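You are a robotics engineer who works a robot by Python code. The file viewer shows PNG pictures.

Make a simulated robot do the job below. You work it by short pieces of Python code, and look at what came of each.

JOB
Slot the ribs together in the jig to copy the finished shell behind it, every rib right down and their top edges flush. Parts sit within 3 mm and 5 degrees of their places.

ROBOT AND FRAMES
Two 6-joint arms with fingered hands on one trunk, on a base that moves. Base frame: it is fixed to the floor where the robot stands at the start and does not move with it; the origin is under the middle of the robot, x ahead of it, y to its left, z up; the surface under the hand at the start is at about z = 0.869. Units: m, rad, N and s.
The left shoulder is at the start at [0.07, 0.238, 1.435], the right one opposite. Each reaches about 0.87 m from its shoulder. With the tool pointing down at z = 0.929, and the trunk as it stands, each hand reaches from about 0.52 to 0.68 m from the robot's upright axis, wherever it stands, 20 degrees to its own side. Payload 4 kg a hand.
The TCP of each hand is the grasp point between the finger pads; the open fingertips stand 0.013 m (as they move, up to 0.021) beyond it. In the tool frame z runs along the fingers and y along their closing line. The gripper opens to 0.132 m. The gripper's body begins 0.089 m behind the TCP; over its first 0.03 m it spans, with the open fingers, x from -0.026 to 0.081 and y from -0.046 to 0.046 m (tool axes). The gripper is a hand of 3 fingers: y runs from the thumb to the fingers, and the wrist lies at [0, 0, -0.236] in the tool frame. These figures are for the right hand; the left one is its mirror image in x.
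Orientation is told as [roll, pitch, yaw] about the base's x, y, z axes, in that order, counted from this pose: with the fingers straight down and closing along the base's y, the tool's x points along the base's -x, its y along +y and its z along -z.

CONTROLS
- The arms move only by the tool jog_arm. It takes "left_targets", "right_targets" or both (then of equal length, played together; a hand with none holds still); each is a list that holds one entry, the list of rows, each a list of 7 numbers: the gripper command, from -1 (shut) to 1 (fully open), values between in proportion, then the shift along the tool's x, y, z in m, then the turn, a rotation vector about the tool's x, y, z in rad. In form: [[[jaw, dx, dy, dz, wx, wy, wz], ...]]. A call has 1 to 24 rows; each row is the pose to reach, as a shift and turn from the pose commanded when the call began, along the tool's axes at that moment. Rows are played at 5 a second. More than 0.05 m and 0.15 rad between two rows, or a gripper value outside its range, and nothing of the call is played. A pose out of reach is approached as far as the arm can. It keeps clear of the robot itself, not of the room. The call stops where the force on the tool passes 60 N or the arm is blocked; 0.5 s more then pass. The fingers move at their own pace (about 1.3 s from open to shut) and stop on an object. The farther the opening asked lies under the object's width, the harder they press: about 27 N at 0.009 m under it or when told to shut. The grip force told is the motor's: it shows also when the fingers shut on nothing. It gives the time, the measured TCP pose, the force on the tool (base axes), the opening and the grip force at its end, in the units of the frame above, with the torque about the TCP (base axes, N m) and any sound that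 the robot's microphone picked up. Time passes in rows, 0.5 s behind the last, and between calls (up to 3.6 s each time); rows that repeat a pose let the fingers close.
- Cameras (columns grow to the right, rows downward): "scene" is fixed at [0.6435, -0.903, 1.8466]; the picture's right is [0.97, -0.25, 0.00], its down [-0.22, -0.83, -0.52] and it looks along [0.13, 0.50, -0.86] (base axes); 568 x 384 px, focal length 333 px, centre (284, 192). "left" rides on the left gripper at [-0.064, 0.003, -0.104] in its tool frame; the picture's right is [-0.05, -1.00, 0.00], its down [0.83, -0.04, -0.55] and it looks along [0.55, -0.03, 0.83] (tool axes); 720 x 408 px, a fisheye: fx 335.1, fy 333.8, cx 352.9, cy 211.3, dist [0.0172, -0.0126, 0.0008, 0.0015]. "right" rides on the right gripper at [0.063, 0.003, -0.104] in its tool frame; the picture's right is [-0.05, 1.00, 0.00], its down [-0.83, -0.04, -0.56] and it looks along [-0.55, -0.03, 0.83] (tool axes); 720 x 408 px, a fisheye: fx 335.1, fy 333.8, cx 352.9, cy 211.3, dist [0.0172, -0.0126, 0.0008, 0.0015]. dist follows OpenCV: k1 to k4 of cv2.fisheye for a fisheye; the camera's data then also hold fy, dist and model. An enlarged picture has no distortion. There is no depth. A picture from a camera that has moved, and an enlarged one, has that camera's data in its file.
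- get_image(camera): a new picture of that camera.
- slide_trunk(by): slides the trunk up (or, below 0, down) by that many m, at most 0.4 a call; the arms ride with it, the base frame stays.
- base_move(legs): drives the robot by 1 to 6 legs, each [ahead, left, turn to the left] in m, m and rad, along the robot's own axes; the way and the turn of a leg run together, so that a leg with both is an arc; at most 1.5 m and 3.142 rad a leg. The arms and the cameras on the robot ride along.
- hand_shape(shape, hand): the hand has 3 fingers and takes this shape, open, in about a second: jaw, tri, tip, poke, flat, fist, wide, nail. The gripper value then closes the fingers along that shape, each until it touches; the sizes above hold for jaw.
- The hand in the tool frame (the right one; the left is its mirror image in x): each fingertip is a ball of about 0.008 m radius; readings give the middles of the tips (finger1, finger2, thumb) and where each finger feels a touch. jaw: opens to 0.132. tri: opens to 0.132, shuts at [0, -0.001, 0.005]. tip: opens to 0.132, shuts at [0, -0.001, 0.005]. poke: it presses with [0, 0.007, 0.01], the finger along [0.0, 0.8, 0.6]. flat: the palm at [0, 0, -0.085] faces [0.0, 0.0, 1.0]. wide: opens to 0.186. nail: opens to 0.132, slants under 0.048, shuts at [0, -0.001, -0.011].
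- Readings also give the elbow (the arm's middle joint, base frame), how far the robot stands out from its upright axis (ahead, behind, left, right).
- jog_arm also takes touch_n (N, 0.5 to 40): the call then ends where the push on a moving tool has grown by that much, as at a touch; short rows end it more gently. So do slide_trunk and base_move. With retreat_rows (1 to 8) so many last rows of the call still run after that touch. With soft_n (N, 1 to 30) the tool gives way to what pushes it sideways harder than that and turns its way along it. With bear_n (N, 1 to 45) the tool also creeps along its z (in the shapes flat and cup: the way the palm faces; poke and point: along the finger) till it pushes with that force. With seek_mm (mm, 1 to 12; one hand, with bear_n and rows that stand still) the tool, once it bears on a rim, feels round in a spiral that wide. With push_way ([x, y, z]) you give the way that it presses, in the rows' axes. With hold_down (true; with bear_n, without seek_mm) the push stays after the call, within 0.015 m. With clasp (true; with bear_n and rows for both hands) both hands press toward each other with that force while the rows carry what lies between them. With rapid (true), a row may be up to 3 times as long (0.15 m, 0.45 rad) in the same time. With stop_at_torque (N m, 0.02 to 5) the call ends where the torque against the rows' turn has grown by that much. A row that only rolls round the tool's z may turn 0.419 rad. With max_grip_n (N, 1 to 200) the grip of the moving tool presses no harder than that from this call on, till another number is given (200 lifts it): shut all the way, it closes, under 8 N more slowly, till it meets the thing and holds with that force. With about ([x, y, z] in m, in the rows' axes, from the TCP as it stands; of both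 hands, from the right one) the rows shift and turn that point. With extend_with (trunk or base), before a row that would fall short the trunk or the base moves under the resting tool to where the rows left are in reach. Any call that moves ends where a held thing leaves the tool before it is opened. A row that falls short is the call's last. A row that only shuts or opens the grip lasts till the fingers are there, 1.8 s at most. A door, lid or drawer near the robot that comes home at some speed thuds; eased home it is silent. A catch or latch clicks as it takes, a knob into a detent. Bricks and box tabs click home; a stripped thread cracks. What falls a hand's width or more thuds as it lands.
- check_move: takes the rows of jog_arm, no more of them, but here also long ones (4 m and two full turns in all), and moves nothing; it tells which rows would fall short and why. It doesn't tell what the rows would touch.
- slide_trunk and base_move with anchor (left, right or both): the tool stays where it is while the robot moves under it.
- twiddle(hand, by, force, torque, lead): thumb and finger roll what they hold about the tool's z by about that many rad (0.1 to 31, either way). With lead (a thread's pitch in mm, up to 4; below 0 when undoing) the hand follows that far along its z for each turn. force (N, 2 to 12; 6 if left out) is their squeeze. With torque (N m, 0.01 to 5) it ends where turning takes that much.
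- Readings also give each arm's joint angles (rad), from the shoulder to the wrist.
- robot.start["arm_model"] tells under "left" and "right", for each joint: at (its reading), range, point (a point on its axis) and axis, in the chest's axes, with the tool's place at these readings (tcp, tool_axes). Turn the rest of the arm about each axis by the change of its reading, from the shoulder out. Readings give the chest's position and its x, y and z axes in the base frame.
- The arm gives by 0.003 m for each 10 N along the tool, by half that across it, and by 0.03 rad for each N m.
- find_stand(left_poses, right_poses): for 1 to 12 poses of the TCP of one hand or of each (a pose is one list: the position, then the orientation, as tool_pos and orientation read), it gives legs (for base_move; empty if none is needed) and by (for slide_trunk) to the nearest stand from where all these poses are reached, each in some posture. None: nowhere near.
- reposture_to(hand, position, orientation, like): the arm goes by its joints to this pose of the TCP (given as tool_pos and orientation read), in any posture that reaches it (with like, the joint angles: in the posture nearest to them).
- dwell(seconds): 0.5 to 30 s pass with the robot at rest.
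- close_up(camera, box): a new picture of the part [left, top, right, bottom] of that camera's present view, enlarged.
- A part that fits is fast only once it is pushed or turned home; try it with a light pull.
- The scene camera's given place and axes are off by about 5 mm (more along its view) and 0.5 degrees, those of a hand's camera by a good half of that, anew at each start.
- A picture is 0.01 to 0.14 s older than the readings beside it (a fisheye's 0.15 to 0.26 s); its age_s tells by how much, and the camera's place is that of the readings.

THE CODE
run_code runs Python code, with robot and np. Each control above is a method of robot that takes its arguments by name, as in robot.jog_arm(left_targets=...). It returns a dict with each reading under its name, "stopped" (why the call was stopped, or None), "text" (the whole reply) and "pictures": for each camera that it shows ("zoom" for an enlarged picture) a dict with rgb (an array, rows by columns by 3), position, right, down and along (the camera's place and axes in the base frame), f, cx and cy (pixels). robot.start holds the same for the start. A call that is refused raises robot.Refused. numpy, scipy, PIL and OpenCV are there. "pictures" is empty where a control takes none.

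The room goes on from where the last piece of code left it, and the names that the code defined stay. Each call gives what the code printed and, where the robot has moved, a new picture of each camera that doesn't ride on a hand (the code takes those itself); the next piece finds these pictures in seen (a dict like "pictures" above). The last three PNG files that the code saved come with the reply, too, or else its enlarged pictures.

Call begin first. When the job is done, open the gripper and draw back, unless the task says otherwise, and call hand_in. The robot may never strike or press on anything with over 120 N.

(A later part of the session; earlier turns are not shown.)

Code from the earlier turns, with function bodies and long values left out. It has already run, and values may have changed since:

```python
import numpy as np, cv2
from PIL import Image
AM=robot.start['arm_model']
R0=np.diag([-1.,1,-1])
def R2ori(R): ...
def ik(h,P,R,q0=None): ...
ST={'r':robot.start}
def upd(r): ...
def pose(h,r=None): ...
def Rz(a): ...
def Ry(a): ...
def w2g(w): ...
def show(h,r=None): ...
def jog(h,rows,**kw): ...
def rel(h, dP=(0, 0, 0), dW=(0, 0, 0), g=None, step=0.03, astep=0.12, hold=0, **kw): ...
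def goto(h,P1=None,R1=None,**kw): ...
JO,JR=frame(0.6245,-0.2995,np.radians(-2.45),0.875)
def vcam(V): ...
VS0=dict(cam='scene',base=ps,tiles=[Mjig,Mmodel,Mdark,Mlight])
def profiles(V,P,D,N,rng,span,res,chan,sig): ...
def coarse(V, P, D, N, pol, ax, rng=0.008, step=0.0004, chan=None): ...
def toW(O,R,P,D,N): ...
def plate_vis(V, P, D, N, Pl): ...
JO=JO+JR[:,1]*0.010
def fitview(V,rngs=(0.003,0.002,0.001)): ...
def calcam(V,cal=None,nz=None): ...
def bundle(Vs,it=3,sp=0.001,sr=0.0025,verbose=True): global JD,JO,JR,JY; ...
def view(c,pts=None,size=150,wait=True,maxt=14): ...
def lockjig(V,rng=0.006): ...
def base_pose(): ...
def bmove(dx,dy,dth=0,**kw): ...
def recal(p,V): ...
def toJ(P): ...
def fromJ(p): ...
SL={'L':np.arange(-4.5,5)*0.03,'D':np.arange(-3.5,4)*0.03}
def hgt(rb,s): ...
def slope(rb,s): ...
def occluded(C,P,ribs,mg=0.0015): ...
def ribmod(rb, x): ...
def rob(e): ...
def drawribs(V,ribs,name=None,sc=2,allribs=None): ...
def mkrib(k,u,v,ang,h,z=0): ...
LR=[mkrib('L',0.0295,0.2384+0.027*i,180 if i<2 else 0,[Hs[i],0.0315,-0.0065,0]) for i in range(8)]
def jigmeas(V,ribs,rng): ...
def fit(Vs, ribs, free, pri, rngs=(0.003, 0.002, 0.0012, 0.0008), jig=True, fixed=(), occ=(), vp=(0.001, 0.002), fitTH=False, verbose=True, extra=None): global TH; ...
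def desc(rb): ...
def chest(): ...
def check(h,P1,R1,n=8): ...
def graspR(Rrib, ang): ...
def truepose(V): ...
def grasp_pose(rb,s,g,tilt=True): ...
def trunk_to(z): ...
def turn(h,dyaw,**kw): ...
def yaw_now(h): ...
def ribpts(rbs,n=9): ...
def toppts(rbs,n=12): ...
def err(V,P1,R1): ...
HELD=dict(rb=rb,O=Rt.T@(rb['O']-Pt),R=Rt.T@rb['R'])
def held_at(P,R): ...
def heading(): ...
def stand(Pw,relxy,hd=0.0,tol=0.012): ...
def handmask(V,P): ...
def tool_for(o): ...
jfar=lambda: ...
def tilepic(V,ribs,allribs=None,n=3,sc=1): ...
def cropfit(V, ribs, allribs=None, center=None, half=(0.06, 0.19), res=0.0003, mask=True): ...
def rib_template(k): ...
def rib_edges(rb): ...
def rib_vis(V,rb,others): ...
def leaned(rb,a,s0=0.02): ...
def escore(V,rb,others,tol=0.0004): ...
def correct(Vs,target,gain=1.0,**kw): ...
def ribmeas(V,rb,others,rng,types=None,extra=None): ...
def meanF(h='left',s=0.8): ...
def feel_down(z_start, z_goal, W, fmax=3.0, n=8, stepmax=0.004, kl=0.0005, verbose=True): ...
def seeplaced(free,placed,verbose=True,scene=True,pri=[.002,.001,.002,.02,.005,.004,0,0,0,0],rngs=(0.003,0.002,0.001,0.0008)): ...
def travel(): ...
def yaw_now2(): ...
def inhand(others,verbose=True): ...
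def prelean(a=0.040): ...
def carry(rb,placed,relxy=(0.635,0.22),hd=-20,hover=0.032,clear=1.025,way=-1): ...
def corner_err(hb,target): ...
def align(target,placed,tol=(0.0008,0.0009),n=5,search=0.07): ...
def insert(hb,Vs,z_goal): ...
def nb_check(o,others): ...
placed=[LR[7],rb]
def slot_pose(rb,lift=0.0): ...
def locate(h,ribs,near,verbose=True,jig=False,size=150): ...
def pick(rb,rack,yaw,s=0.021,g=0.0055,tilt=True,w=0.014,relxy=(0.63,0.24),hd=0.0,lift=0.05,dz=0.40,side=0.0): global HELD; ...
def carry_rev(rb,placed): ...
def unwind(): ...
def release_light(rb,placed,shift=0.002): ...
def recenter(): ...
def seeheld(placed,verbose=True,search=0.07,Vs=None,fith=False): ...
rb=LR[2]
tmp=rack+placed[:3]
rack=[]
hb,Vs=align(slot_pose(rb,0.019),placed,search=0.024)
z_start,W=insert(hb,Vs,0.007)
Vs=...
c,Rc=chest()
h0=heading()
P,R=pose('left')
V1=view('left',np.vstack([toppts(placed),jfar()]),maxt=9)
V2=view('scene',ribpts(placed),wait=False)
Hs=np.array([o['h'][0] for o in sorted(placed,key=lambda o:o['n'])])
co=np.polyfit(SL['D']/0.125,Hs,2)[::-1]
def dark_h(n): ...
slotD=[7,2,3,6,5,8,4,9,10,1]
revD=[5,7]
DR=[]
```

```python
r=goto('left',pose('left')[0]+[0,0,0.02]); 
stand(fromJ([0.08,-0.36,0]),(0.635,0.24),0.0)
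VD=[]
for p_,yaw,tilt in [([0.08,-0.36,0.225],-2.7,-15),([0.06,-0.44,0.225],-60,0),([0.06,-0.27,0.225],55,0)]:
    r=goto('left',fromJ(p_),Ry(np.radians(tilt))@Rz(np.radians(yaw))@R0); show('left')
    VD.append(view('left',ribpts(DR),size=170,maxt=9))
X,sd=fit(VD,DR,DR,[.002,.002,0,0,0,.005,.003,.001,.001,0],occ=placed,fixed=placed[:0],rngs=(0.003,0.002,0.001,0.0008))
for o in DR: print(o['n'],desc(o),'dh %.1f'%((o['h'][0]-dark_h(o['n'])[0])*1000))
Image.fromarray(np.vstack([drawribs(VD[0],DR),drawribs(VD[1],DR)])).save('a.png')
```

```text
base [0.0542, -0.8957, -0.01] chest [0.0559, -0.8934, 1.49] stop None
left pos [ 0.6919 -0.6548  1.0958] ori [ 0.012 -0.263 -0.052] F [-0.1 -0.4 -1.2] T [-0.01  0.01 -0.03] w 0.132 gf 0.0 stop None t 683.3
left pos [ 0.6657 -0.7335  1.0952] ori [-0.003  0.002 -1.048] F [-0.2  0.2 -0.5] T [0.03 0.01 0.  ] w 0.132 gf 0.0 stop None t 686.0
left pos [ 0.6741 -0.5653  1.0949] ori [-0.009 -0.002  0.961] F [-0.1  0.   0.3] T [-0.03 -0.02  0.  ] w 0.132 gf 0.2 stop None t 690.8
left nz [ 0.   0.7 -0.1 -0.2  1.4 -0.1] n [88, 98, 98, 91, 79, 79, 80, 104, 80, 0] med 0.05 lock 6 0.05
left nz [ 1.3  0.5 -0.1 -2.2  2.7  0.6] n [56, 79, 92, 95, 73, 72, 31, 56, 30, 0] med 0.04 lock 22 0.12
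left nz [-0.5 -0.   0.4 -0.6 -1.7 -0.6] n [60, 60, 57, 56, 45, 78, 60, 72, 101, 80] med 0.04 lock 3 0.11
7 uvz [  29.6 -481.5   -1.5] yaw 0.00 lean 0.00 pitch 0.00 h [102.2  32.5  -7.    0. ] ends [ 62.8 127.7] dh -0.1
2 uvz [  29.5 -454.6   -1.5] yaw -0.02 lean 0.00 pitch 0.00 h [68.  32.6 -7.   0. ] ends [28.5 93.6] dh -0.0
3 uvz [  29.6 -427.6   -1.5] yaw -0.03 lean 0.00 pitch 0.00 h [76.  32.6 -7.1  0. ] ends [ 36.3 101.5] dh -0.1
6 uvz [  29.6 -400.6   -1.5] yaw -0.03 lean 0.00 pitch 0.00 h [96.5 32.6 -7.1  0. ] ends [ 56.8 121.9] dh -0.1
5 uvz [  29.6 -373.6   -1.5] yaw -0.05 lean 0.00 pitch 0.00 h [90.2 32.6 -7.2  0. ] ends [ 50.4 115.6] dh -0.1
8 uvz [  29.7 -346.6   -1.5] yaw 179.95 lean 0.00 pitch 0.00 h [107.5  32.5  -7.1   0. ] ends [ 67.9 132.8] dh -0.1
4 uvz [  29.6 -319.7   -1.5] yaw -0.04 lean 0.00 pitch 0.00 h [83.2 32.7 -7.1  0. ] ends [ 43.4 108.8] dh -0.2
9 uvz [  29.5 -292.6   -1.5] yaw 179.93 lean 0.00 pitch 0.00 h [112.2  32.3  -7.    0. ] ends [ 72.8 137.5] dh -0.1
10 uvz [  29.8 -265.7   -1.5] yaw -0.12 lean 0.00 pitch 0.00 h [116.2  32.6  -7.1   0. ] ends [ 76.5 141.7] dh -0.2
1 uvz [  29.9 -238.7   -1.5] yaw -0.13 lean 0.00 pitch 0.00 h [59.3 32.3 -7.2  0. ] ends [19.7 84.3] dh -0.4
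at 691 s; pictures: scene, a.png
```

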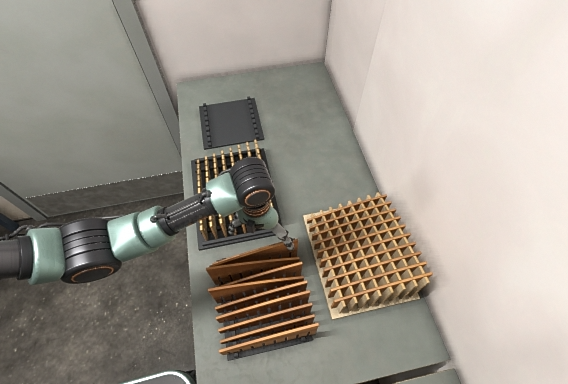

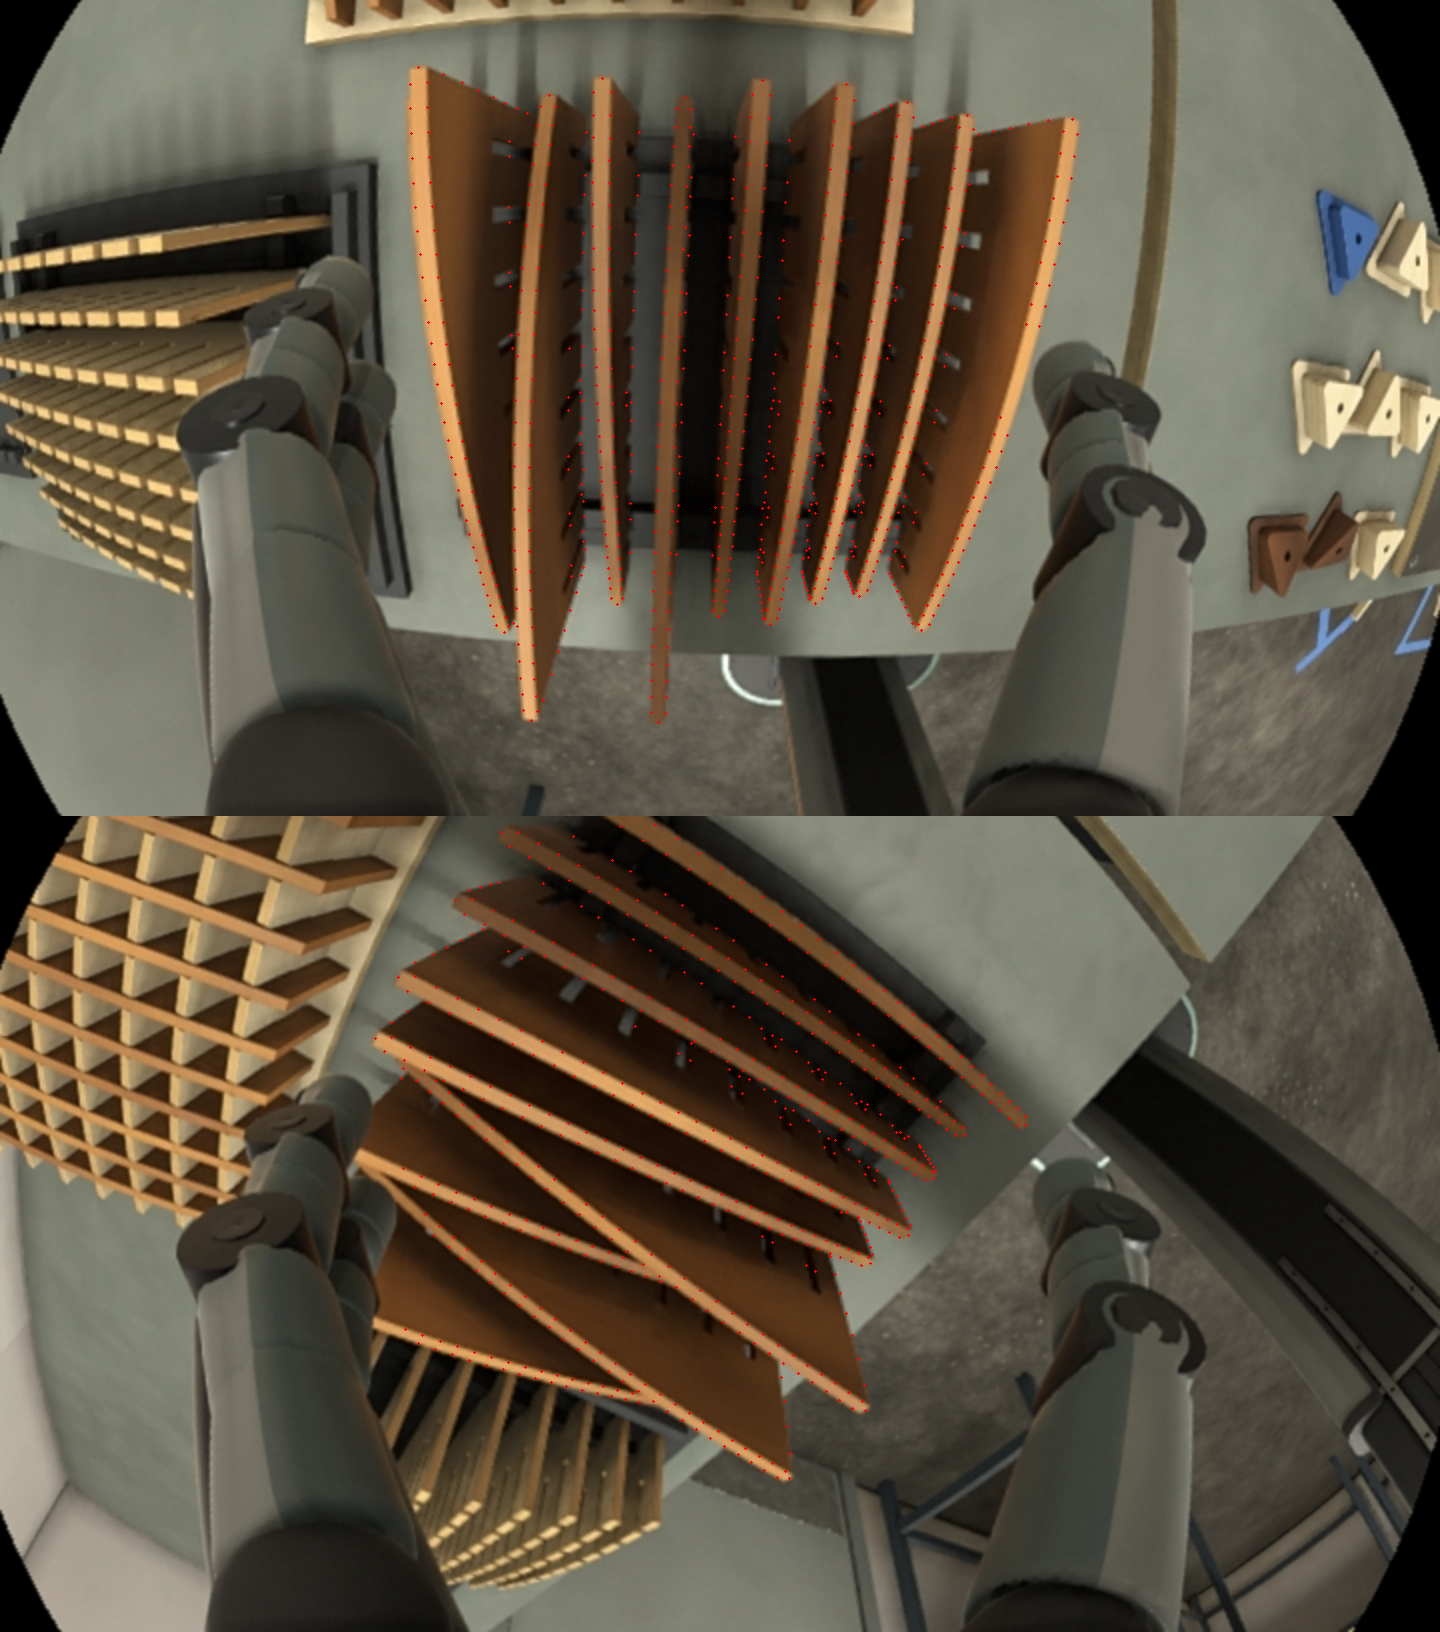

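```python
for o in DR: o['h']=dark_h(o['n'])-[0.0001,0,0,0]
def grasp_pose(rb,s,g,tilt=True):
    ang=np.arctan(slope(rb,s)) if tilt else 0.0
    R=rb['R']@Ry(-ang)@(np.diag([1.,-1,-1]) if rb['k']=='L' else np.diag([-1.,1,-1])); top=rb['O']+rb['R']@np.array([s,0,hgt(rb,s)])
    return top+R[:,2]*(g-0.0045),R
def inhand(others,verbose=True):
    recenter(); hb=held_at(*pose('left')); V=view('left',toppts([hb]),maxt=4); V['nz']=np.zeros(6)
    X,sd=fit([V],[hb],[hb],[.002,.001,.002,0,.01,.01,0,0,0,0],jig=False,rngs=(0.003,0.002,0.001,0.0006),vp=(1e-6,1e-6),verbose=verbose)
    P,R=pose('left',V['r']); HELD['O']=R.T@(hb['O']-P); HELD['R']=R.T@hb['R']
    q=hb['R'].T@(P+R[:,2]*0.0045-hb['O']); HELD['s']=q[0]; HELD['g']=(hgt(hb,q[0])-q[2])/np.hypot(1,slope(hb,q[0]))
    print('in hand: s %.1f depth %.1f side %.1f'%(q[0]*1000,HELD['g']*1000,q[1]*1000),'moved',np.round(X[0,:6]*1000,1),'sd',np.round(sd[0,:6]*1000,1)); return hb,V
def carry_dark(rb,placed,relxy=(0.635,0.24),clear=1.027):
    trunk_to(2.0); hb=held_at(*pose('left'))
    if hb['O'][2]<clear:
        t=check('left',pose('left')[0]+[0,0,clear-hb['O'][2]],pose('left')[1]); assert 'every row is in reach' in t,t
        r=rel('left',(0,0,clear-hb['O'][2]),step=0.02); assert not r['stopped'],r['stopped']
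    hb=held_at(*pose('left')); assert hb['O'][2]>clear-0.006,hb['O']
    Pp,Rp=tool_for(slot_pose(rb,hb['O'][2]-JO[2]))
    if (hb['R'][:,0]@JR[:,0])<0:
        stand(fromJ([0.0,0.03,0]),(0.625,0.24),0.0)
        for k in range(4):
            P,R=pose('left'); t=check('left',P,Rz(np.pi/4)@R); assert 'every row is in reach' in t,t
            r=rel('left',(0,0,0),(0,0,np.pi/4),astep=0.09); assert not r['stopped'],r['stopped']
    stand(Pp,relxy,0.0)
    t=check('left',Pp,Rp); assert 'every row is in reach' in t,t
    r=goto('left',Pp,Rp,astep=0.1); assert not r['stopped'],r['stopped']
    top=hgt(rb,0.105); Pq,Rq=tool_for(slot_pose(rb,top+0.012))
    by=float(Pq[2]+0.36-chest()[0][2])
    if by<-0.004: r=upd(robot.slide_trunk(by=by,touch_n=3)); assert not r['stopped'],r['stopped']
    r=goto('left',Pq,Rq,step=0.006,hold=1,touch_n=3); assert not r['stopped'],r['stopped']
    print('joints',r['left_joint angles']); return top
VB=0.0
drack=list(DR); rb=DR[8]
unwind(); hb,V=pick(rb,drack,-2.7,s=0.028,g=0.0075,w=0.015,relxy=(0.635,0.24))
assert HELD['g']>0.004
prelean(-0.04); top=carry_dark(rb,placed)
try: hb,Vs=seeheld(placed)
except AssertionError as ex: print(ex); hb,Vs=LAST
Image.fromarray(cropfit(Vs[1],[hb]+placed,half=(0.16,0.13),res=0.0003)).save('b.png'); drawribs(Vs[0],[hb]+placed,'a.png');
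```

```text
base [0.0363, -0.8008, -0.006] chest [0.037, -0.7967, 1.4887] stop None
left nz [-0.2  0.1 -0.8  0.7  2.5 -0.8] n [] med None lock 245 0.05
hover err [-0.7  0.6  2.2] [-0.5 -0.   8.5]
hover err [ 0.3 -1.4 -0.8] [ 1.5  1.7 -0.1]
left nz [-0.4  1.6  0.2 -0.5  2.7 -3.4] n [] med None lock 240 0.04
grasp err [ 1.  -1.2 -1.9] [1.7 1.7 1.3] None
grasp err [-0.2  0.8 -1.6] [2.3 2.9 0. ] None
grasp err [-0.   3.2 -0. ] [2.8 1.  0.9] None
grasp err [ 0.6 -1.8 -0.5] [ 0.5  1.4 -0.3] None
grip 0.0029 27.5 [[-0.0119, 0.0033, 0.004], [0.0119, 0.003, 0.0054], [0.0001, -0.0025, 0.0023]] [0.26, -0.08, 0.06]
lifted 0.0029 27.0 [[-0.0116, 0.0035, 0.0043], [0.0121, 0.0024, 0.005], [-0.0001, -0.0028, 0.0036]] [ 0.37  0.08 -1.18]
left nz [ 0.  0. -0.  0.  0. -0.] n [42] med 0.04 lock 0 None
in hand: s 29.2 depth 7.5 side -0.2 moved [-0.1 -0.5  0.7  0.  -2.1 -0.2] sd [1.5 0.1 1.2 0.  8.4 0.9]
base [0.0118, -0.6654, -0.009] chest [0.0149, -0.6676, 1.4912] stop None
joints [0.642, 0.003, 0.0, 1.414, -0.026, -1.82, 1.522]
left nz [ 0.4  1.3  0.6 -0.9 -0.1 -0.9] n [46] med 0.01 lock 555 0.07
scene nz [0. 0. 0. 0. 0. 0.] n [94] med 0.11 lock 0 None
lean search 0.006 score 4.75 median 3.38
uvz [   1.9 -134.   152.2] yaw -0.11 lean -0.39 pitch 1.09 h [116.3  32.5  -7.    0. ] ends [ 76.9 141.8]
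change in hand [ 2.  -1.1  0.9] [ -3.4 -14.7  -0.1] n [46, 94] med [0.01 0.1 ] nz [ 0.4  1.3  0.6 -0.9 -0.1 -0.9]
at 722 s; pictures: scene, b.png, a.png
```

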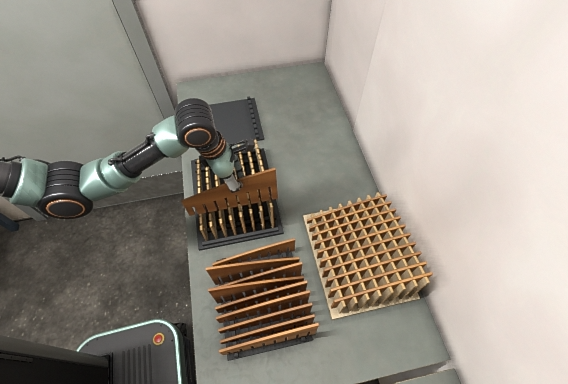

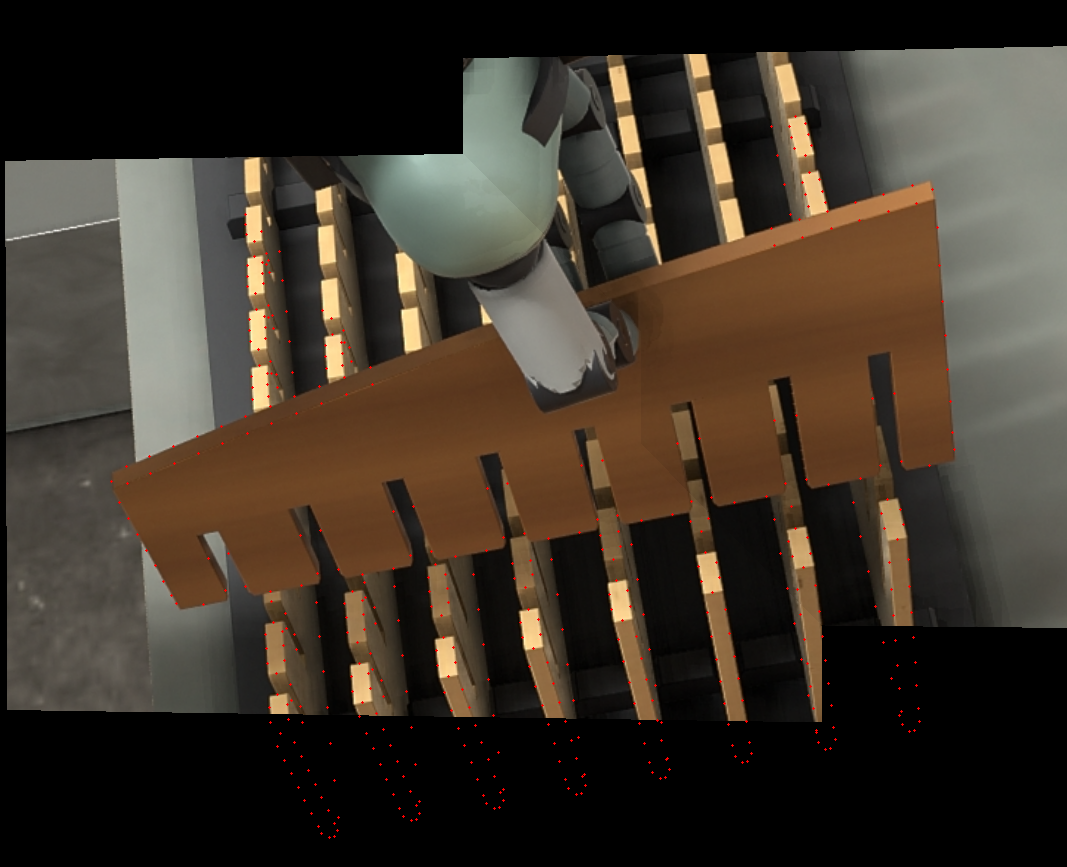

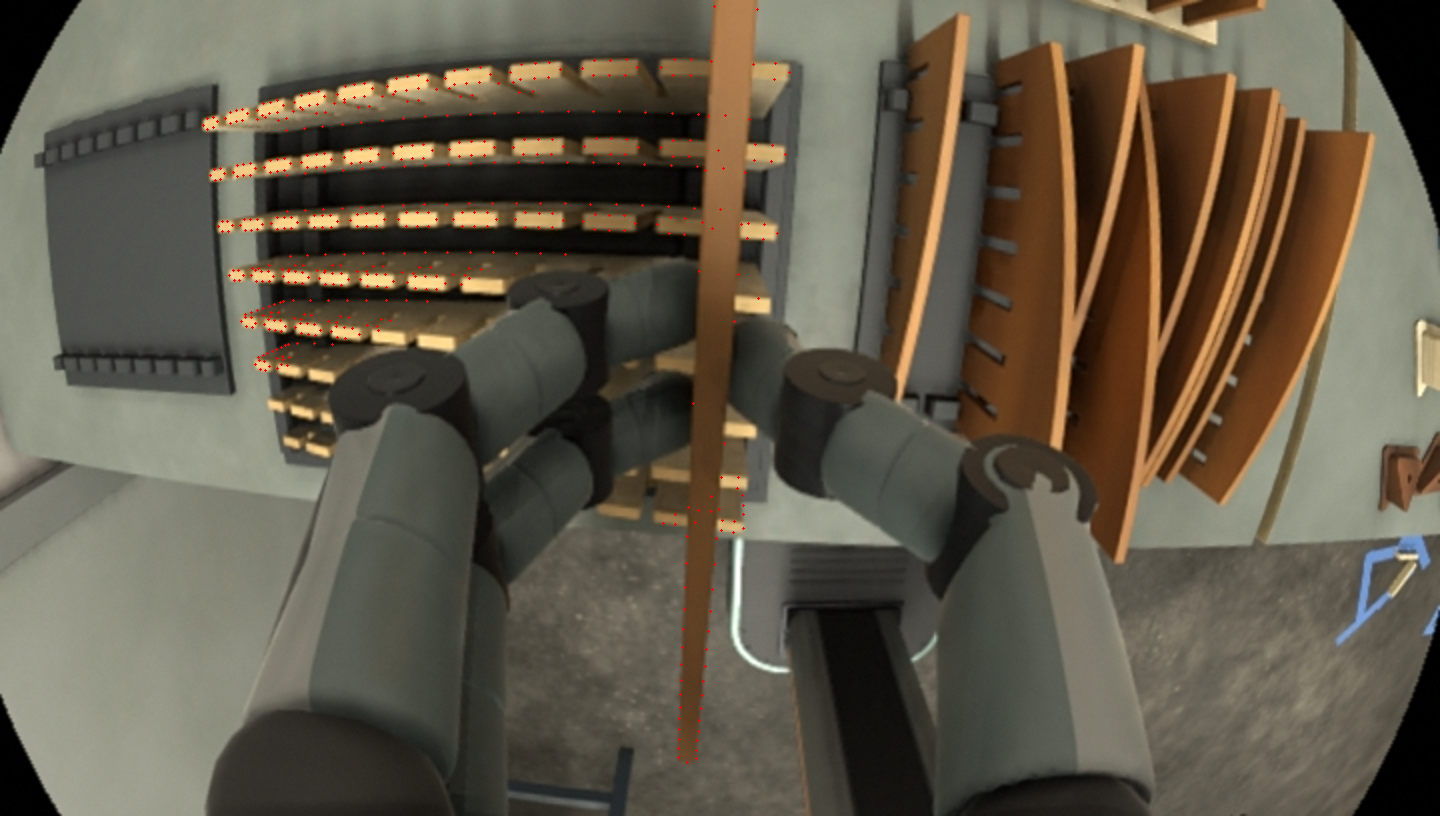

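```python
correct(Vs,slot_pose(rb,top+0.008),0.9)
hb,Vs=align(slot_pose(rb,top+0.008),placed,search=0.024)
z=toJ(hb['O'])[2]; W=-meanF(s=1.5)[2]; print('W',W)
r=upd(robot.slide_trunk(by=float(top/2+0.008-z),touch_n=2.5)); show('left'); print(meanF()+[0,0,W])
hb,Vs=seeheld(placed,search=0.024); print(np.round(corner_err(hb,slot_pose(rb))*1000,1))
Image.fromarray(cropfit(Vs[1],[hb]+placed,half=(0.16,0.13),res=0.0003)).save('b.png')
```

```text
left nz [ 1.6  1.7  0.5 -3.  -1.8  0. ] n [47] med 0.01 lock 539 0.07
scene nz [0. 0. 0. 0. 0. 0.] n [93] med 0.11 lock 0 None
lean search 0.000 score 4.10 median 3.43
uvz [  -0.7 -135.8  146.7] yaw -0.15 lean -0.22 pitch 0.15 h [116.3  32.5  -7.    0. ] ends [ 76.9 141.8]
change in hand [-2.1 -0.9  1.5] [ 0.1 -3.9 -2.7] n [47, 93] med [0.01 0.12] nz [ 1.6  1.7  0.5 -3.  -1.8  0. ]
 foot errors (s,t,z) low end [-0.7 -0.5 -1. ] tall end [-0.7 -1.1 -0.4] top t [-0.2 -0.6]
 foot errors (s,t,z) low end [-0.9  0.7  1.6] tall end [-0.9  0.2 -0.1] top t [0.9 0.5]
 foot errors (s,t,z) low end [ 0.9  0.6 -0.7] tall end [0.9 0.1 0. ] top t [ 0.2 -0.6]
 foot errors (s,t,z) low end [ 0.6  0.  -0.3] tall end [ 0.6  0.8 -0.1] top t [0.  0.7]
W 0.85
left pos [ 0.6481 -0.4276  1.0661] ori [ 0.047 -0.214 -0.044] F [-0.3  0.5 -1.3] T [-0.01 -0.04 -0.03] w 0.0024 gf 26.5 stop None t 733.1
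[-0.12  0.06 -0.21]
left nz [ 0.1  0.6  0.9 -2.3 -1.  -0.7] n [43] med 0.01 lock 632 0.1
scene nz [0. 0. 0. 0. 0. 0.] n [83] med 0.14 lock 0 None
lean search 0.012 score 2.64 median 1.82
uvz [   0.2 -134.3   77.3] yaw 0.07 lean 0.23 pitch 0.02 h [116.3  32.5  -7.    0. ] ends [ 76.9 141.8]
change in hand [1.6 1.5 0.2] [ 5.5 -0.5 -1.8] n [45, 82] med [0.01 0.13] nz [ 0.1  0.6  0.9 -2.3 -1.  -0.7]
[[ 0.2  0.5 76.6]
 [ 0.2  0.2 76.6]
 [ 0.2  0.8 76.7]
 [ 0.2  0.2 76.7]]
at 734 s; pictures: scene, b.png
```

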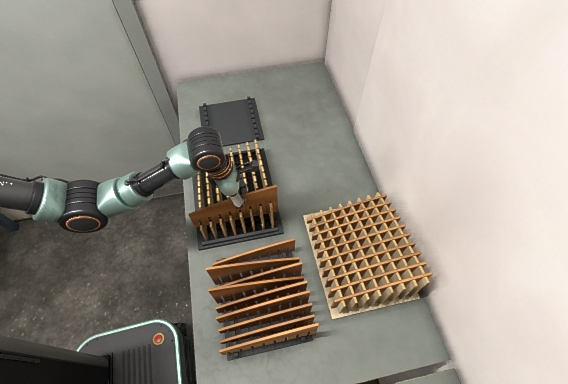

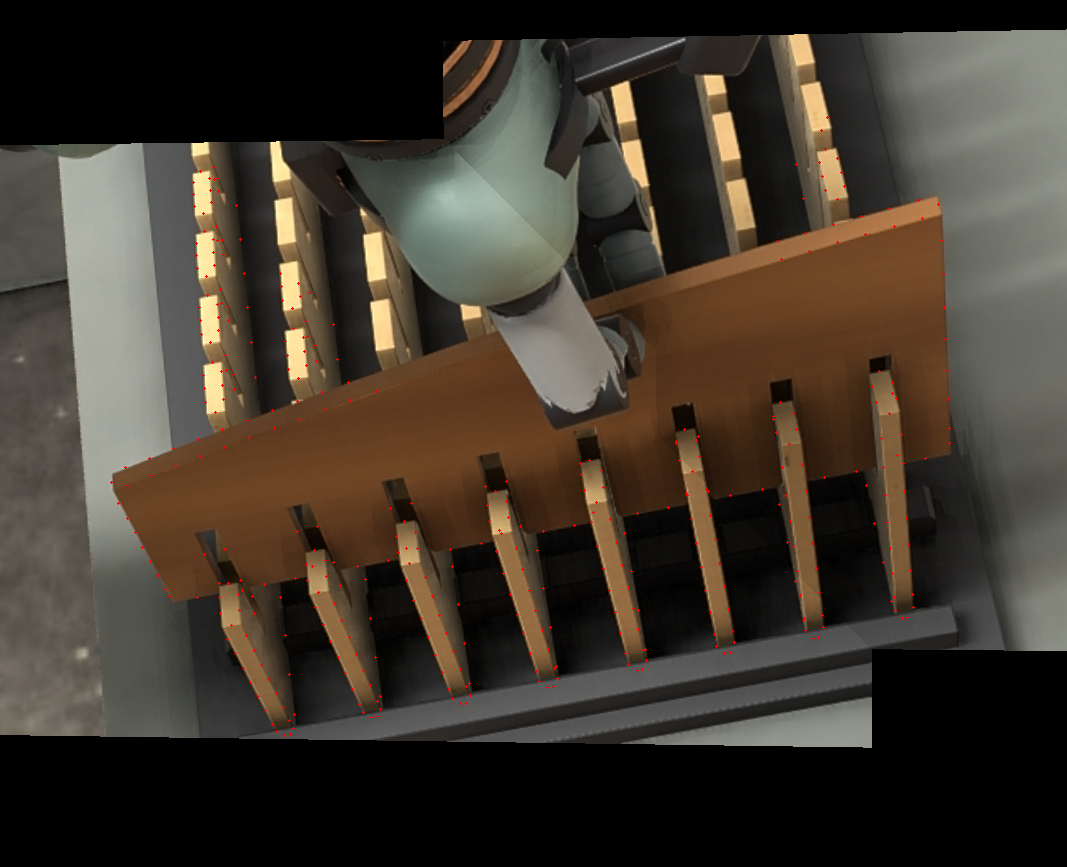

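```python
def trunk_down(hb,z_goal,W,step=0.012,fmax=3.0,n=14):
    z0=chest()[0][2]-toJ(hb['O'])[2]; stalls=0
    for i in range(n):
        z=chest()[0][2]-z0
        if z<=z_goal+0.0012: return 'goal',z
        r=upd(robot.slide_trunk(by=float(-min(step,z-z_goal)),touch_n=fmax))
        F=meanF()+[0,0,W]; z=chest()[0][2]-z0; print(' z %.1f F %s T %s %s'%(z*1000,np.round(F,1),ST['r']['left_ft_torque'],'stopped' if r['stopped'] else ''))
        if r['stopped'] or F[2]>fmax: return 'touch',z
        if np.hypot(F[0],F[1])>1.5: rel('left',np.clip([F[0]*0.0003,F[1]*0.0003,0],-0.0007,0.0007))
    return 'ran out',z
W=1.1
print(trunk_down(hb,0.021,W))
hb,Vs=seeheld(placed,search=0.024); print(np.round(corner_err(hb,slot_pose(rb))*1000,1))
Image.fromarray(cropfit(Vs[1],[hb]+placed,half=(0.16,0.13),res=0.0003)).save('b.png')
```

```text
z 63.5 F [-0.1 -0.4  0.1] T [-0.01, -0.03, 0.0] 
 z 52.5 F [-0.2 -0.2  0.2] T [-0.01, -0.03, 0.0] 
 z 40.8 F [ 0.1 -0.2  0.1] T [-0.02, -0.01, -0.01] 
 z 27.6 F [-0.1 -0.   0.4] T [0.0, -0.04, 0.01] 
 z 20.7 F [-0.4 -0.4  0.2] T [-0.01, 0.01, -0.01] 
('goal', np.float64(0.02072250606071724))
left nz [ 0.8  1.4 -0.5 -2.4 -1.9 -1.5] n [45] med 0.01 lock 646 0.1
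scene nz [0. 0. 0. 0. 0. 0.] n [77] med 0.11 lock 0 None
lean search 0.000 score 3.46 median 2.54
uvz [   0.3 -134.5   22.3] yaw 0.06 lean 0.25 pitch 0.12 h [116.3  32.5  -7.    0. ] ends [ 76.9 141.8]
change in hand [-1.  -1.1  1.1] [ 0.3 -0.8  0.5] n [45, 75] med [0.01 0.11] nz [ 0.8  1.4 -0.5 -2.4 -1.9 -1.5]
[[ 0.3  0.4 21.3]
 [ 0.1  0.1 21.3]
 [ 0.3  0.6 21.8]
 [-0.   0.  21.8]]
at 746 s; pictures: scene, b.png
```

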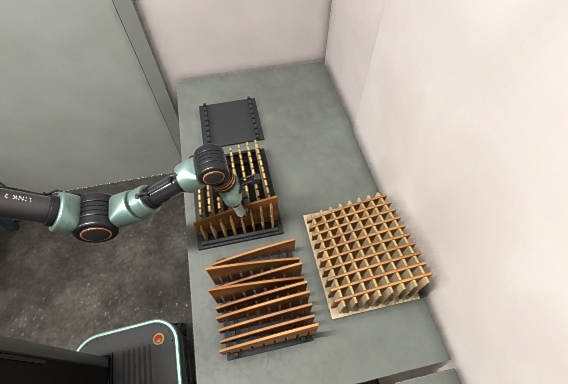

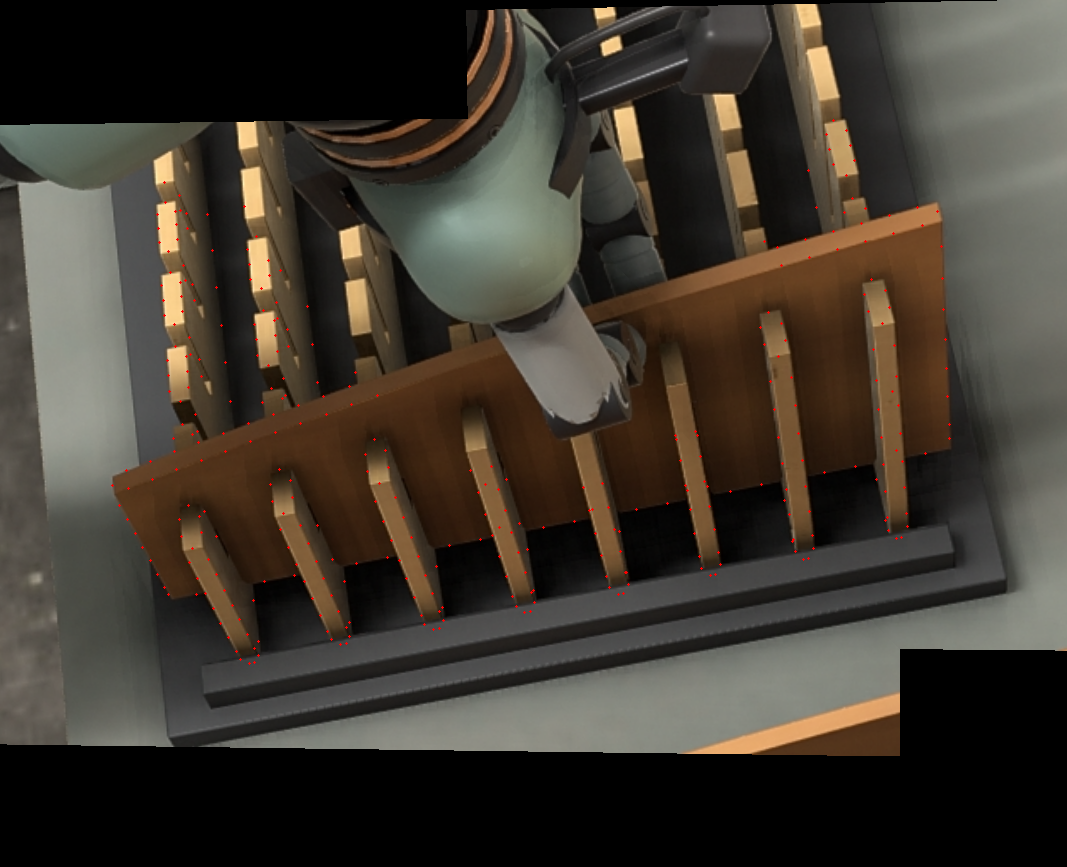

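```python
print(trunk_down(hb,0.013,W,step=0.003,fmax=2.0)); print(ST['r'].get('left_touch'))
hb,Vs=seeheld(placed,search=0.016,verbose=False); print(desc(hb))
r=upd(robot.slide_trunk(by=0.0015))
r=jog('left',[[w2g(0.012),0,0,0,0,0,0]]*3); print(r['text'])
r=upd(robot.slide_trunk(by=0.05)); r=rel('left',(0.03,0.0,0.02),g=1,hold=5)
t=slot_pose(rb); V1=view('left',np.vstack([toppts([t]),jfar()]),maxt=8); V2=view('scene',ribpts([t]),wait=False)
zz=np.arange(0,0.022,0.001); print(np.round([escore(V2,slot_pose(rb,z),placed) for z in zz],1))
Image.fromarray(cropfit(V2,[t]+placed,half=(0.16,0.13),res=0.0003)).save('b.png'); drawribs(V1,[t]+placed,'a.png');
```

```text
z 19.4 F [-0.2  0.2  0.5] T [0.02, 0.0, 0.03] stopped
('touch', np.float64(0.019365731731323166))
[[-0.0106, 0.0031, 0.0043], [0.0118, 0.0031, 0.0041], [0.0, -0.0034, 0.004]]
uvz [   0.4 -134.5   19.9] yaw 0.04 lean 0.26 pitch 0.08 h [116.3  32.5  -7.    0. ] ends [ 76.9 141.8]
clock: 750.2
left_tool_pos: [0.6513, -0.4275, 1.0102]
left_orientation: [0.047, -0.212, -0.044]
left_contact_force: [-1.5, -0.4, -0.2]
left_mean force: [-0.43, -0.12, -0.43]
left_ft_torque: [0.02, -0.01, 0.01]
left_width: 0.012
left_finger_force: 0.1
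left_shape: jaw
left_fingertips: [[-0.0116, 0.0144, 0.0042], [0.0113, 0.0141, 0.0056], [0.0001, -0.0154, 0.0038]]
left_joint angles: [0.656, -0.005, 0.0, 1.381, -0.045, -1.82, 1.525]
left_elbow: [0.3023, -0.4323, 1.1291]
right_tool_pos: [0.1692, -0.9382, 0.8582]
right_orientation: [-0.003, -0.172, -0.01]
right_contact_force: [0.6, -0.2, 0.0]
right_mean force: [-0.24, 0.03, -0.22]
right_ft_torque: [0.02, 0.0, -0.03]
right_width: 0.0075
right_finger_force: 0.0
right_shape: jaw
right_fingertips: [[0.013, 0.0124, 0.0059], [-0.0124, 0.0125, 0.0057], [0.0, -0.0122, 0.0041]]
right_joint angles: [-1.047, 0.302, 0.0, 2.433, 0.105, -1.199, -1.319]
right_elbow: [-0.1672, -1.0037, 1.1863]
left joints allow a turn about the tool's z of: [4.538, -1.396]
trunk travel left (down, up): [-0.812, 0.128]
robot x, y, heading: [0.0118, -0.6657, -0.009]
stands out: [0.695, 0.251, 0.298, 0.396]
chest position: [0.014, -0.6695, 1.3638]
chest axes: [[1.0, -0.0056, -0.0013], [0.0056, 1.0, 0.0003], [0.0013, -0.0003, 1.0]]
[2.6 2.5 2.3 2.2 2.2 2.2 2.2 2.2 2.2 2.3 2.3 2.2 2.2 2.2 2.3 2.2 2.2 2.2 2.2 2.2 2.  2. ]
at 754 s; pictures: scene, b.png, a.png
```

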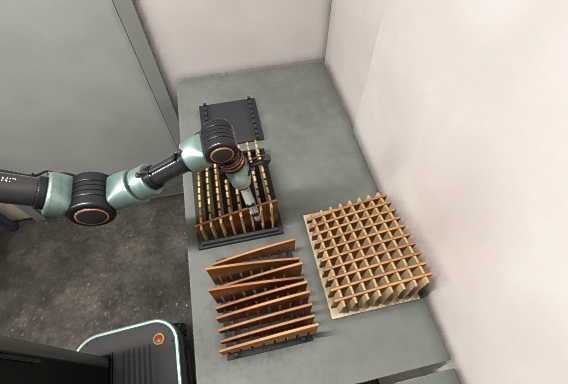

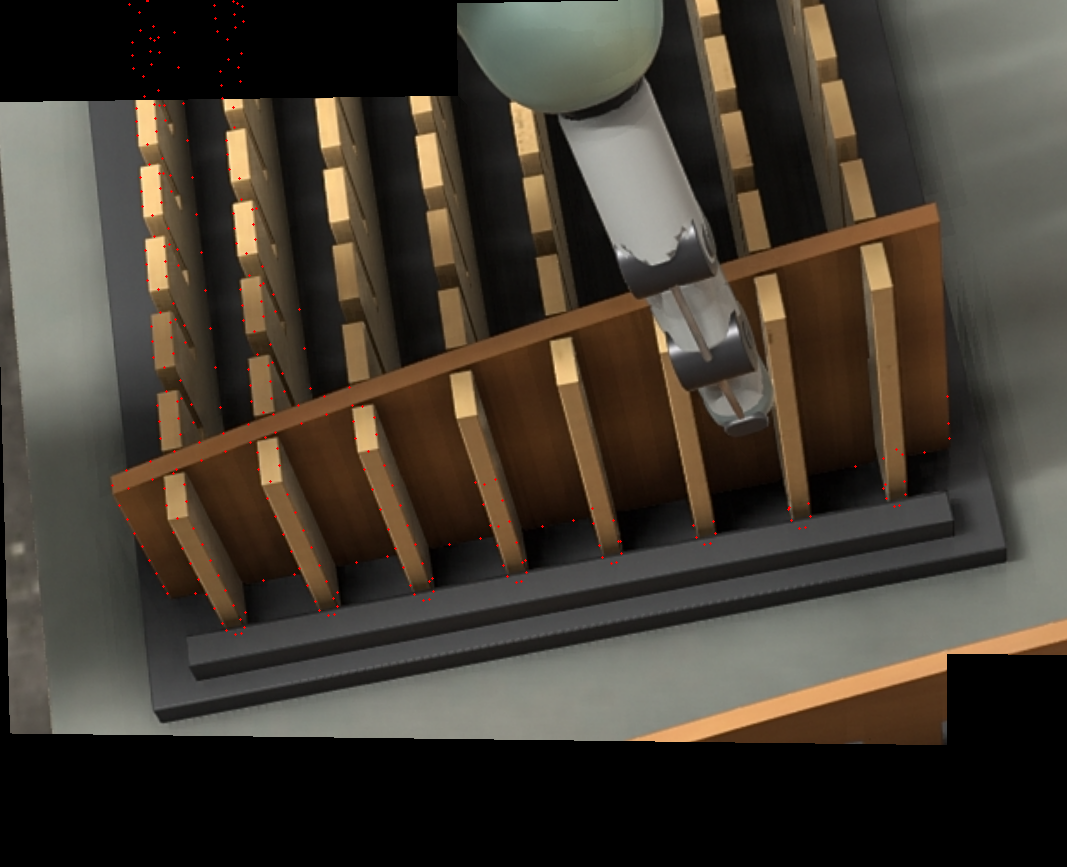

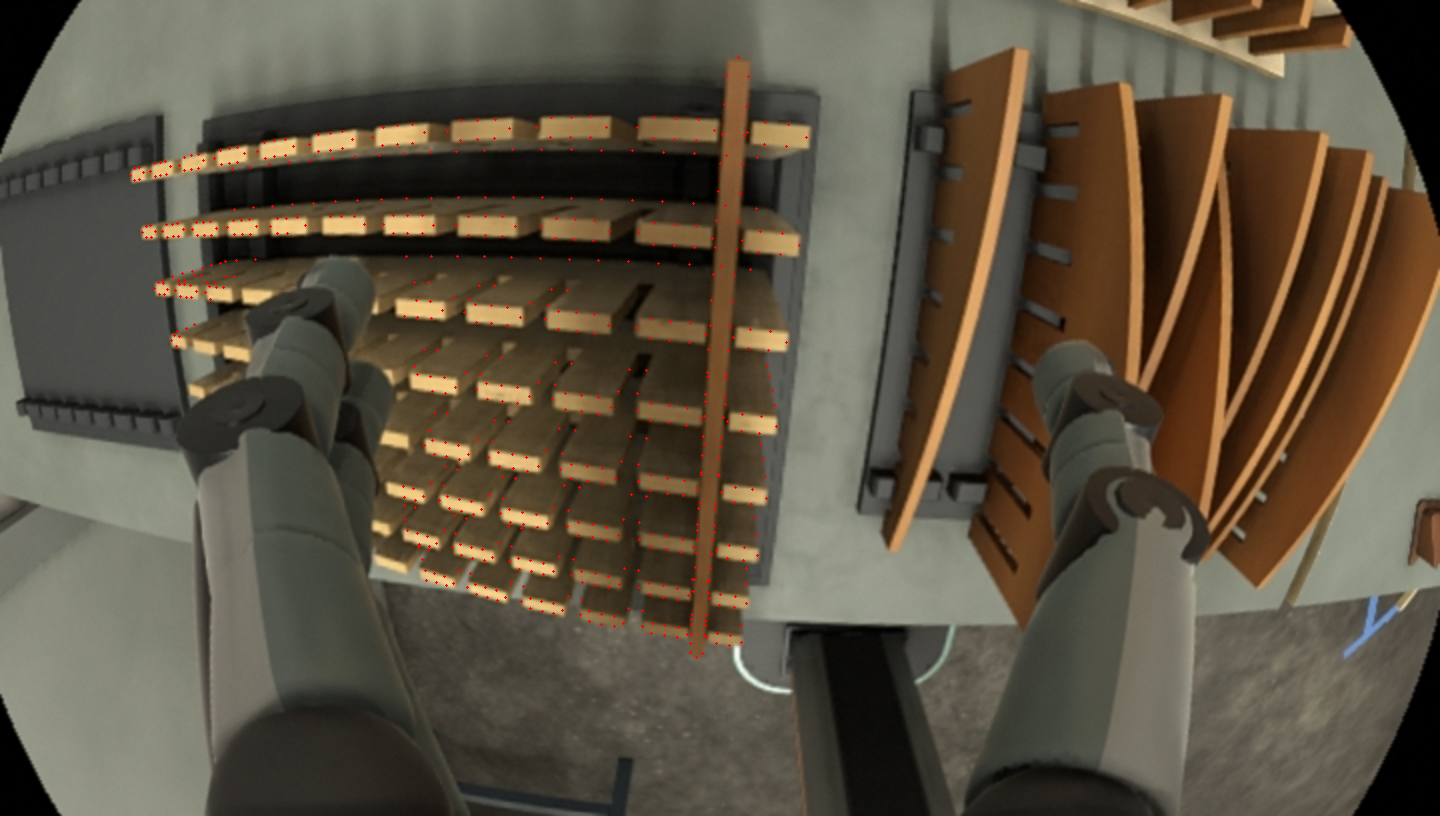

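```python
def seat_dark(rb,placed,V1=None,V2=None):
    t=slot_pose(rb); lights=[o for o in placed if o['k']=='L']
    if V1 is None: V1=view('left',np.vstack([toppts([t]),jfar()]),maxt=8); V2=view('scene',ribpts([t]),wait=False)
    fit([V1],placed+[t],[],np.zeros((0,10)),fixed=placed,rngs=(0.003,0.002,0.001),verbose=False,vp=(0.0015,0.003))
    X,sd=fit([V1,V2],placed+[t],[t],[.001,.0007,.003,0.002,.015,.003,0,0,0,0],fixed=placed,rngs=(0.002,0.001,0.0008),extra=handmask,vp=(0.0015,0.003))
    print(rb['n'],desc(t),'sd z %.2f'%(sd[0,2]*1000)); rb.update(t)
    Image.fromarray(cropfit(V2,[t]+placed,half=(0.16,0.13),res=0.0003)).save('b.png')
    return V1,V2
seat_dark(rb,placed,V1,V2); placed.append(rb)
fit([V1,V2],placed,placed[:8],[.001,.001,0,.01,0,.003,0,0,0,0],fixed=placed[8:],rngs=(0.0015,0.0008),extra=handmask,vp=(0.0015,0.003),verbose=False)
for o in placed[:8]: print(o['n'],desc(o)[:60])
rb=DR[7]; Pg,Rg=grasp_pose(rb,0.028,0.007)
q0=np.array(AM['left']['at']); q0[6]=-1.6
for x in [0.61,0.62,0.63]: print(x,[ (np.round(q[[3,5,6]],2),round(e,4)) for q,e in [ik('left',np.array([x,0.24,z]),Rg,q0) for z in (-0.34,-0.40)]])
```

```text
left nz [ 0.   0.5  0.4 -1.2 -0.7 -0.9] n [61] med 0.03 lock 593 0.09
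scene nz [0. 0. 0. 0. 0. 0.] n [38] med 0.1 lock 0 None
10 uvz [  -0.3 -135.     1.1] yaw -0.02 lean -0.04 pitch 0.14 h [116.3  32.5  -7.    0. ] ends [ 76.9 141.8] sd z 0.39
8 uvz [104.7  -0.2   0.7] yaw -89.97 lean -0.04 pitch 0.05 h [
7 uvz [74.8 -0.4  0.6] yaw -90.07 lean -0.03 pitch 0.07 h [110
6 uvz [44.8 -0.2  1. ] yaw -89.99 lean -0.09 pitch 0.01 h [104
5 uvz [15.1 -0.1  0.8] yaw -89.93 lean 0.11 pitch 0.01 h [97.2
4 uvz [-15.1  -0.2   0.6] yaw -89.95 lean 0.07 pitch -0.01 h [
3 uvz [-45.1  -0.3   0.5] yaw -89.97 lean 0.07 pitch 0.03 h [8
2 uvz [-75.1   0.2   0.6] yaw -89.92 lean 0.11 pitch 0.02 h [7
1 uvz [-105.     0.1    0.5] yaw -89.95 lean 0.13 pitch 0.03 h
0.61 [(array([ 0.77, -2.01, -1.62]), np.float64(0.0035)), (array([ 0.65, -1.85, -1.62]), np.float64(0.0))]
0.62 [(array([ 0.7 , -1.97, -1.62]), np.float64(0.0)), (array([ 0.49, -1.78, -1.62]), np.float64(0.0))]
0.63 [(array([ 0.56, -1.91, -1.62]), np.float64(0.0)), (array([ 0.19, -1.62, -1.62]), np.float64(0.0018))]
at 754 s; pictures: b.png
```

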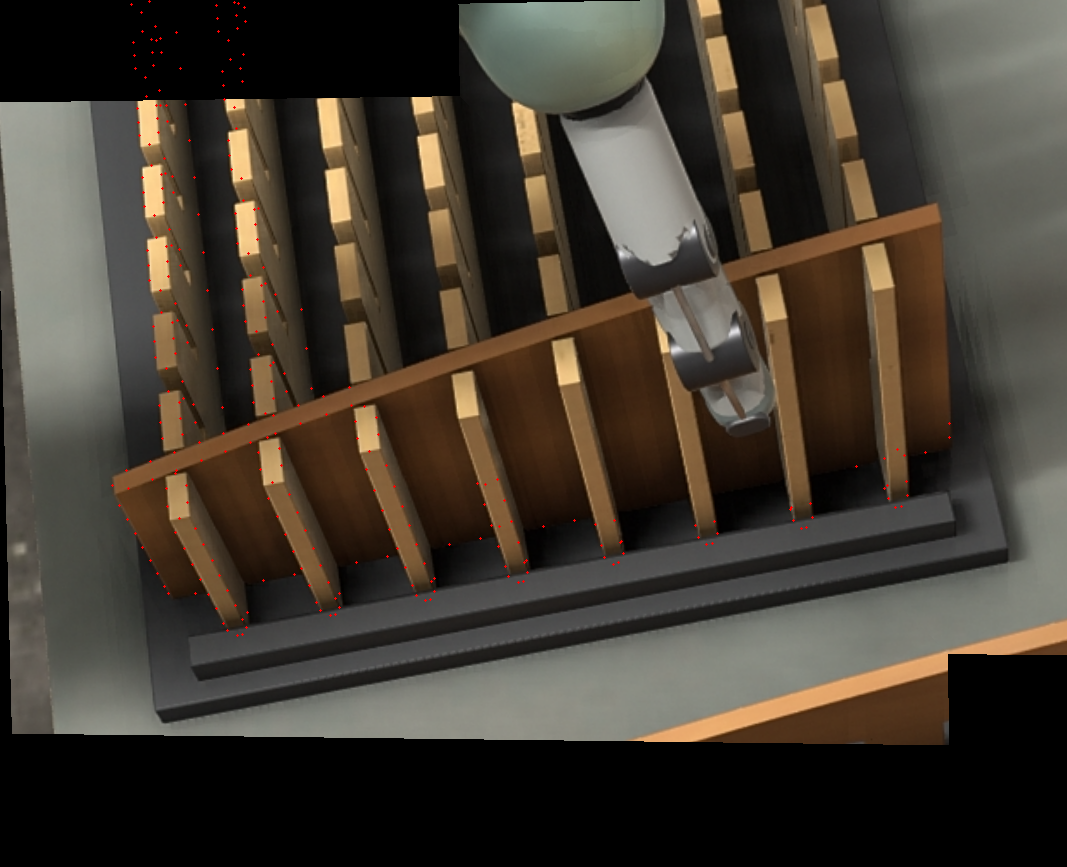

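```python
VB=-0.0001
def grasp_pose(rb,s,g,tilt=True):
    ang=np.arctan(slope(rb,s))*float(tilt); flip=rb.get('flip',rb['k']=='D')
    R=rb['R']@Ry(-ang)@(np.diag([-1.,1,-1]) if flip else np.diag([1.,-1,-1])); top=rb['O']+rb['R']@np.array([s,0,hgt(rb,s)])
    return top+R[:,2]*(g-0.0045),R
def hover_dark(rb,placed):
    prelean(-0.04 if rb.get('flip',True) else 0.04); top=carry_dark(rb,placed)
    hb,Vs=seeheld(placed); correct(Vs,slot_pose(rb,top+0.008),0.9)
    hb,Vs=align(slot_pose(rb,top+0.008),placed,search=0.024,n=6)
    Image.fromarray(cropfit(Vs[1],[hb]+placed,half=(0.16,0.13),res=0.0003)).save('b.png')
    return hb,Vs,top
hb,V=pick(rb,drack,-182.7,s=0.028,g=0.007,w=0.016,relxy=(0.625,0.24),tilt=0.6)
assert HELD['g']>0.004
hb,Vs,top=hover_dark(rb,placed)
```

```text
base [-0.0138, -0.8218, -0.001] chest [-0.0097, -0.8213, 1.4907] stop None
left nz [-1.   0.5  0.5  0.5  3.3 -1.9] n [] med None lock 218 0.08
hover err [ 0.1 -0.2  0.5] [ 2.6 -2.2  3.7]
left nz [-0.4  0.4  1.7  1.1  1.1 -1.4] n [] med None lock 215 0.07
grasp err [-0.   0.1 -2.5] [1.9 0.1 3.2] None
grasp err [-0.6 -1.3 -0.6] [ 1.9 -1.5  2.4] None
grip 0.0039 26.8 [[-0.0116, 0.0025, 0.0038], [0.0116, 0.0037, 0.0031], [-0.0002, -0.0026, 0.0026]] [-0.17, -0.19, -0.05]
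lifted 0.0039 26.8 [[-0.0114, 0.0033, 0.0043], [0.012, 0.0034, 0.0041], [-0.0004, -0.0029, 0.003]] [ 0.05 -0.31 -0.72]
left nz [-0. -0. -0. -0. -0. -0.] n [47] med 0.09 lock 0 None
in hand: s 28.9 depth 7.3 side 1.5 moved [-0.2 -1.9  0.9  0.  -5.2 -4.7] sd [1.6 0.1 1.2 0.  8.1 0.9]
base [-0.0014, -0.5017, -0.002] chest [0.0042, -0.5015, 1.4899] stop None
base [0.0142, -0.6365, -0.002] chest [0.0162, -0.6374, 1.4922] stop None
joints [0.709, -0.007, 0.0, 1.278, -0.045, -1.85, 1.529]
left nz [ 0.2  0.8  0.5  0.2 -0.5 -0.4] n [46] med 0.02 lock 603 0.09
scene nz [0. 0. 0. 0. 0. 0.] n [88] med 0.19 lock 0 None
lean search 0.010 score 3.63 median 2.69
uvz [   1.1 -103.2  146.1] yaw 0.41 lean -0.01 pitch 0.87 h [112.2  32.5  -7.    0. ] ends [ 72.7 137.7]
change in hand [ 2.4 -0.5  0.5] [ -2.1 -16.3   4. ] n [46, 97] med [0.04 0.2 ] nz [ 0.2  0.8  0.5  0.2 -0.5 -0.4]
left nz [-0.6  2.2 -0.1 -0.9  0.9 -1.1] n [45] med 0.05 lock 595 0.09
scene nz [0. 0. 0. 0. 0. 0.] n [99] med 0.14 lock 0 None
lean search 0.004 score 5.36 median 4.41
uvz [   0.9 -106.   144.1] yaw 0.41 lean -0.53 pitch 0.42 h [112.2  32.5  -7.    0. ] ends [ 72.7 137.7]
change in hand [ 0.1  0.1 -0.3] [ 0.  -4.5  1.5] n [44, 100] med [0.04 0.14] nz [-0.6  2.2 -0.1 -0.9  0.9 -1.1]
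 foot errors (s,t,z) low end [ 0.9 -1.7 -0. ] tall end [0.9 0.  1.8] top t [-1.1  1.3]
 foot errors (s,t,z) low end [-0.3 -0.  -0. ] tall end [-0.3  0.  -0.1] top t [-0.1 -0.2]
at 797 s; pictures: scene, b.png
```

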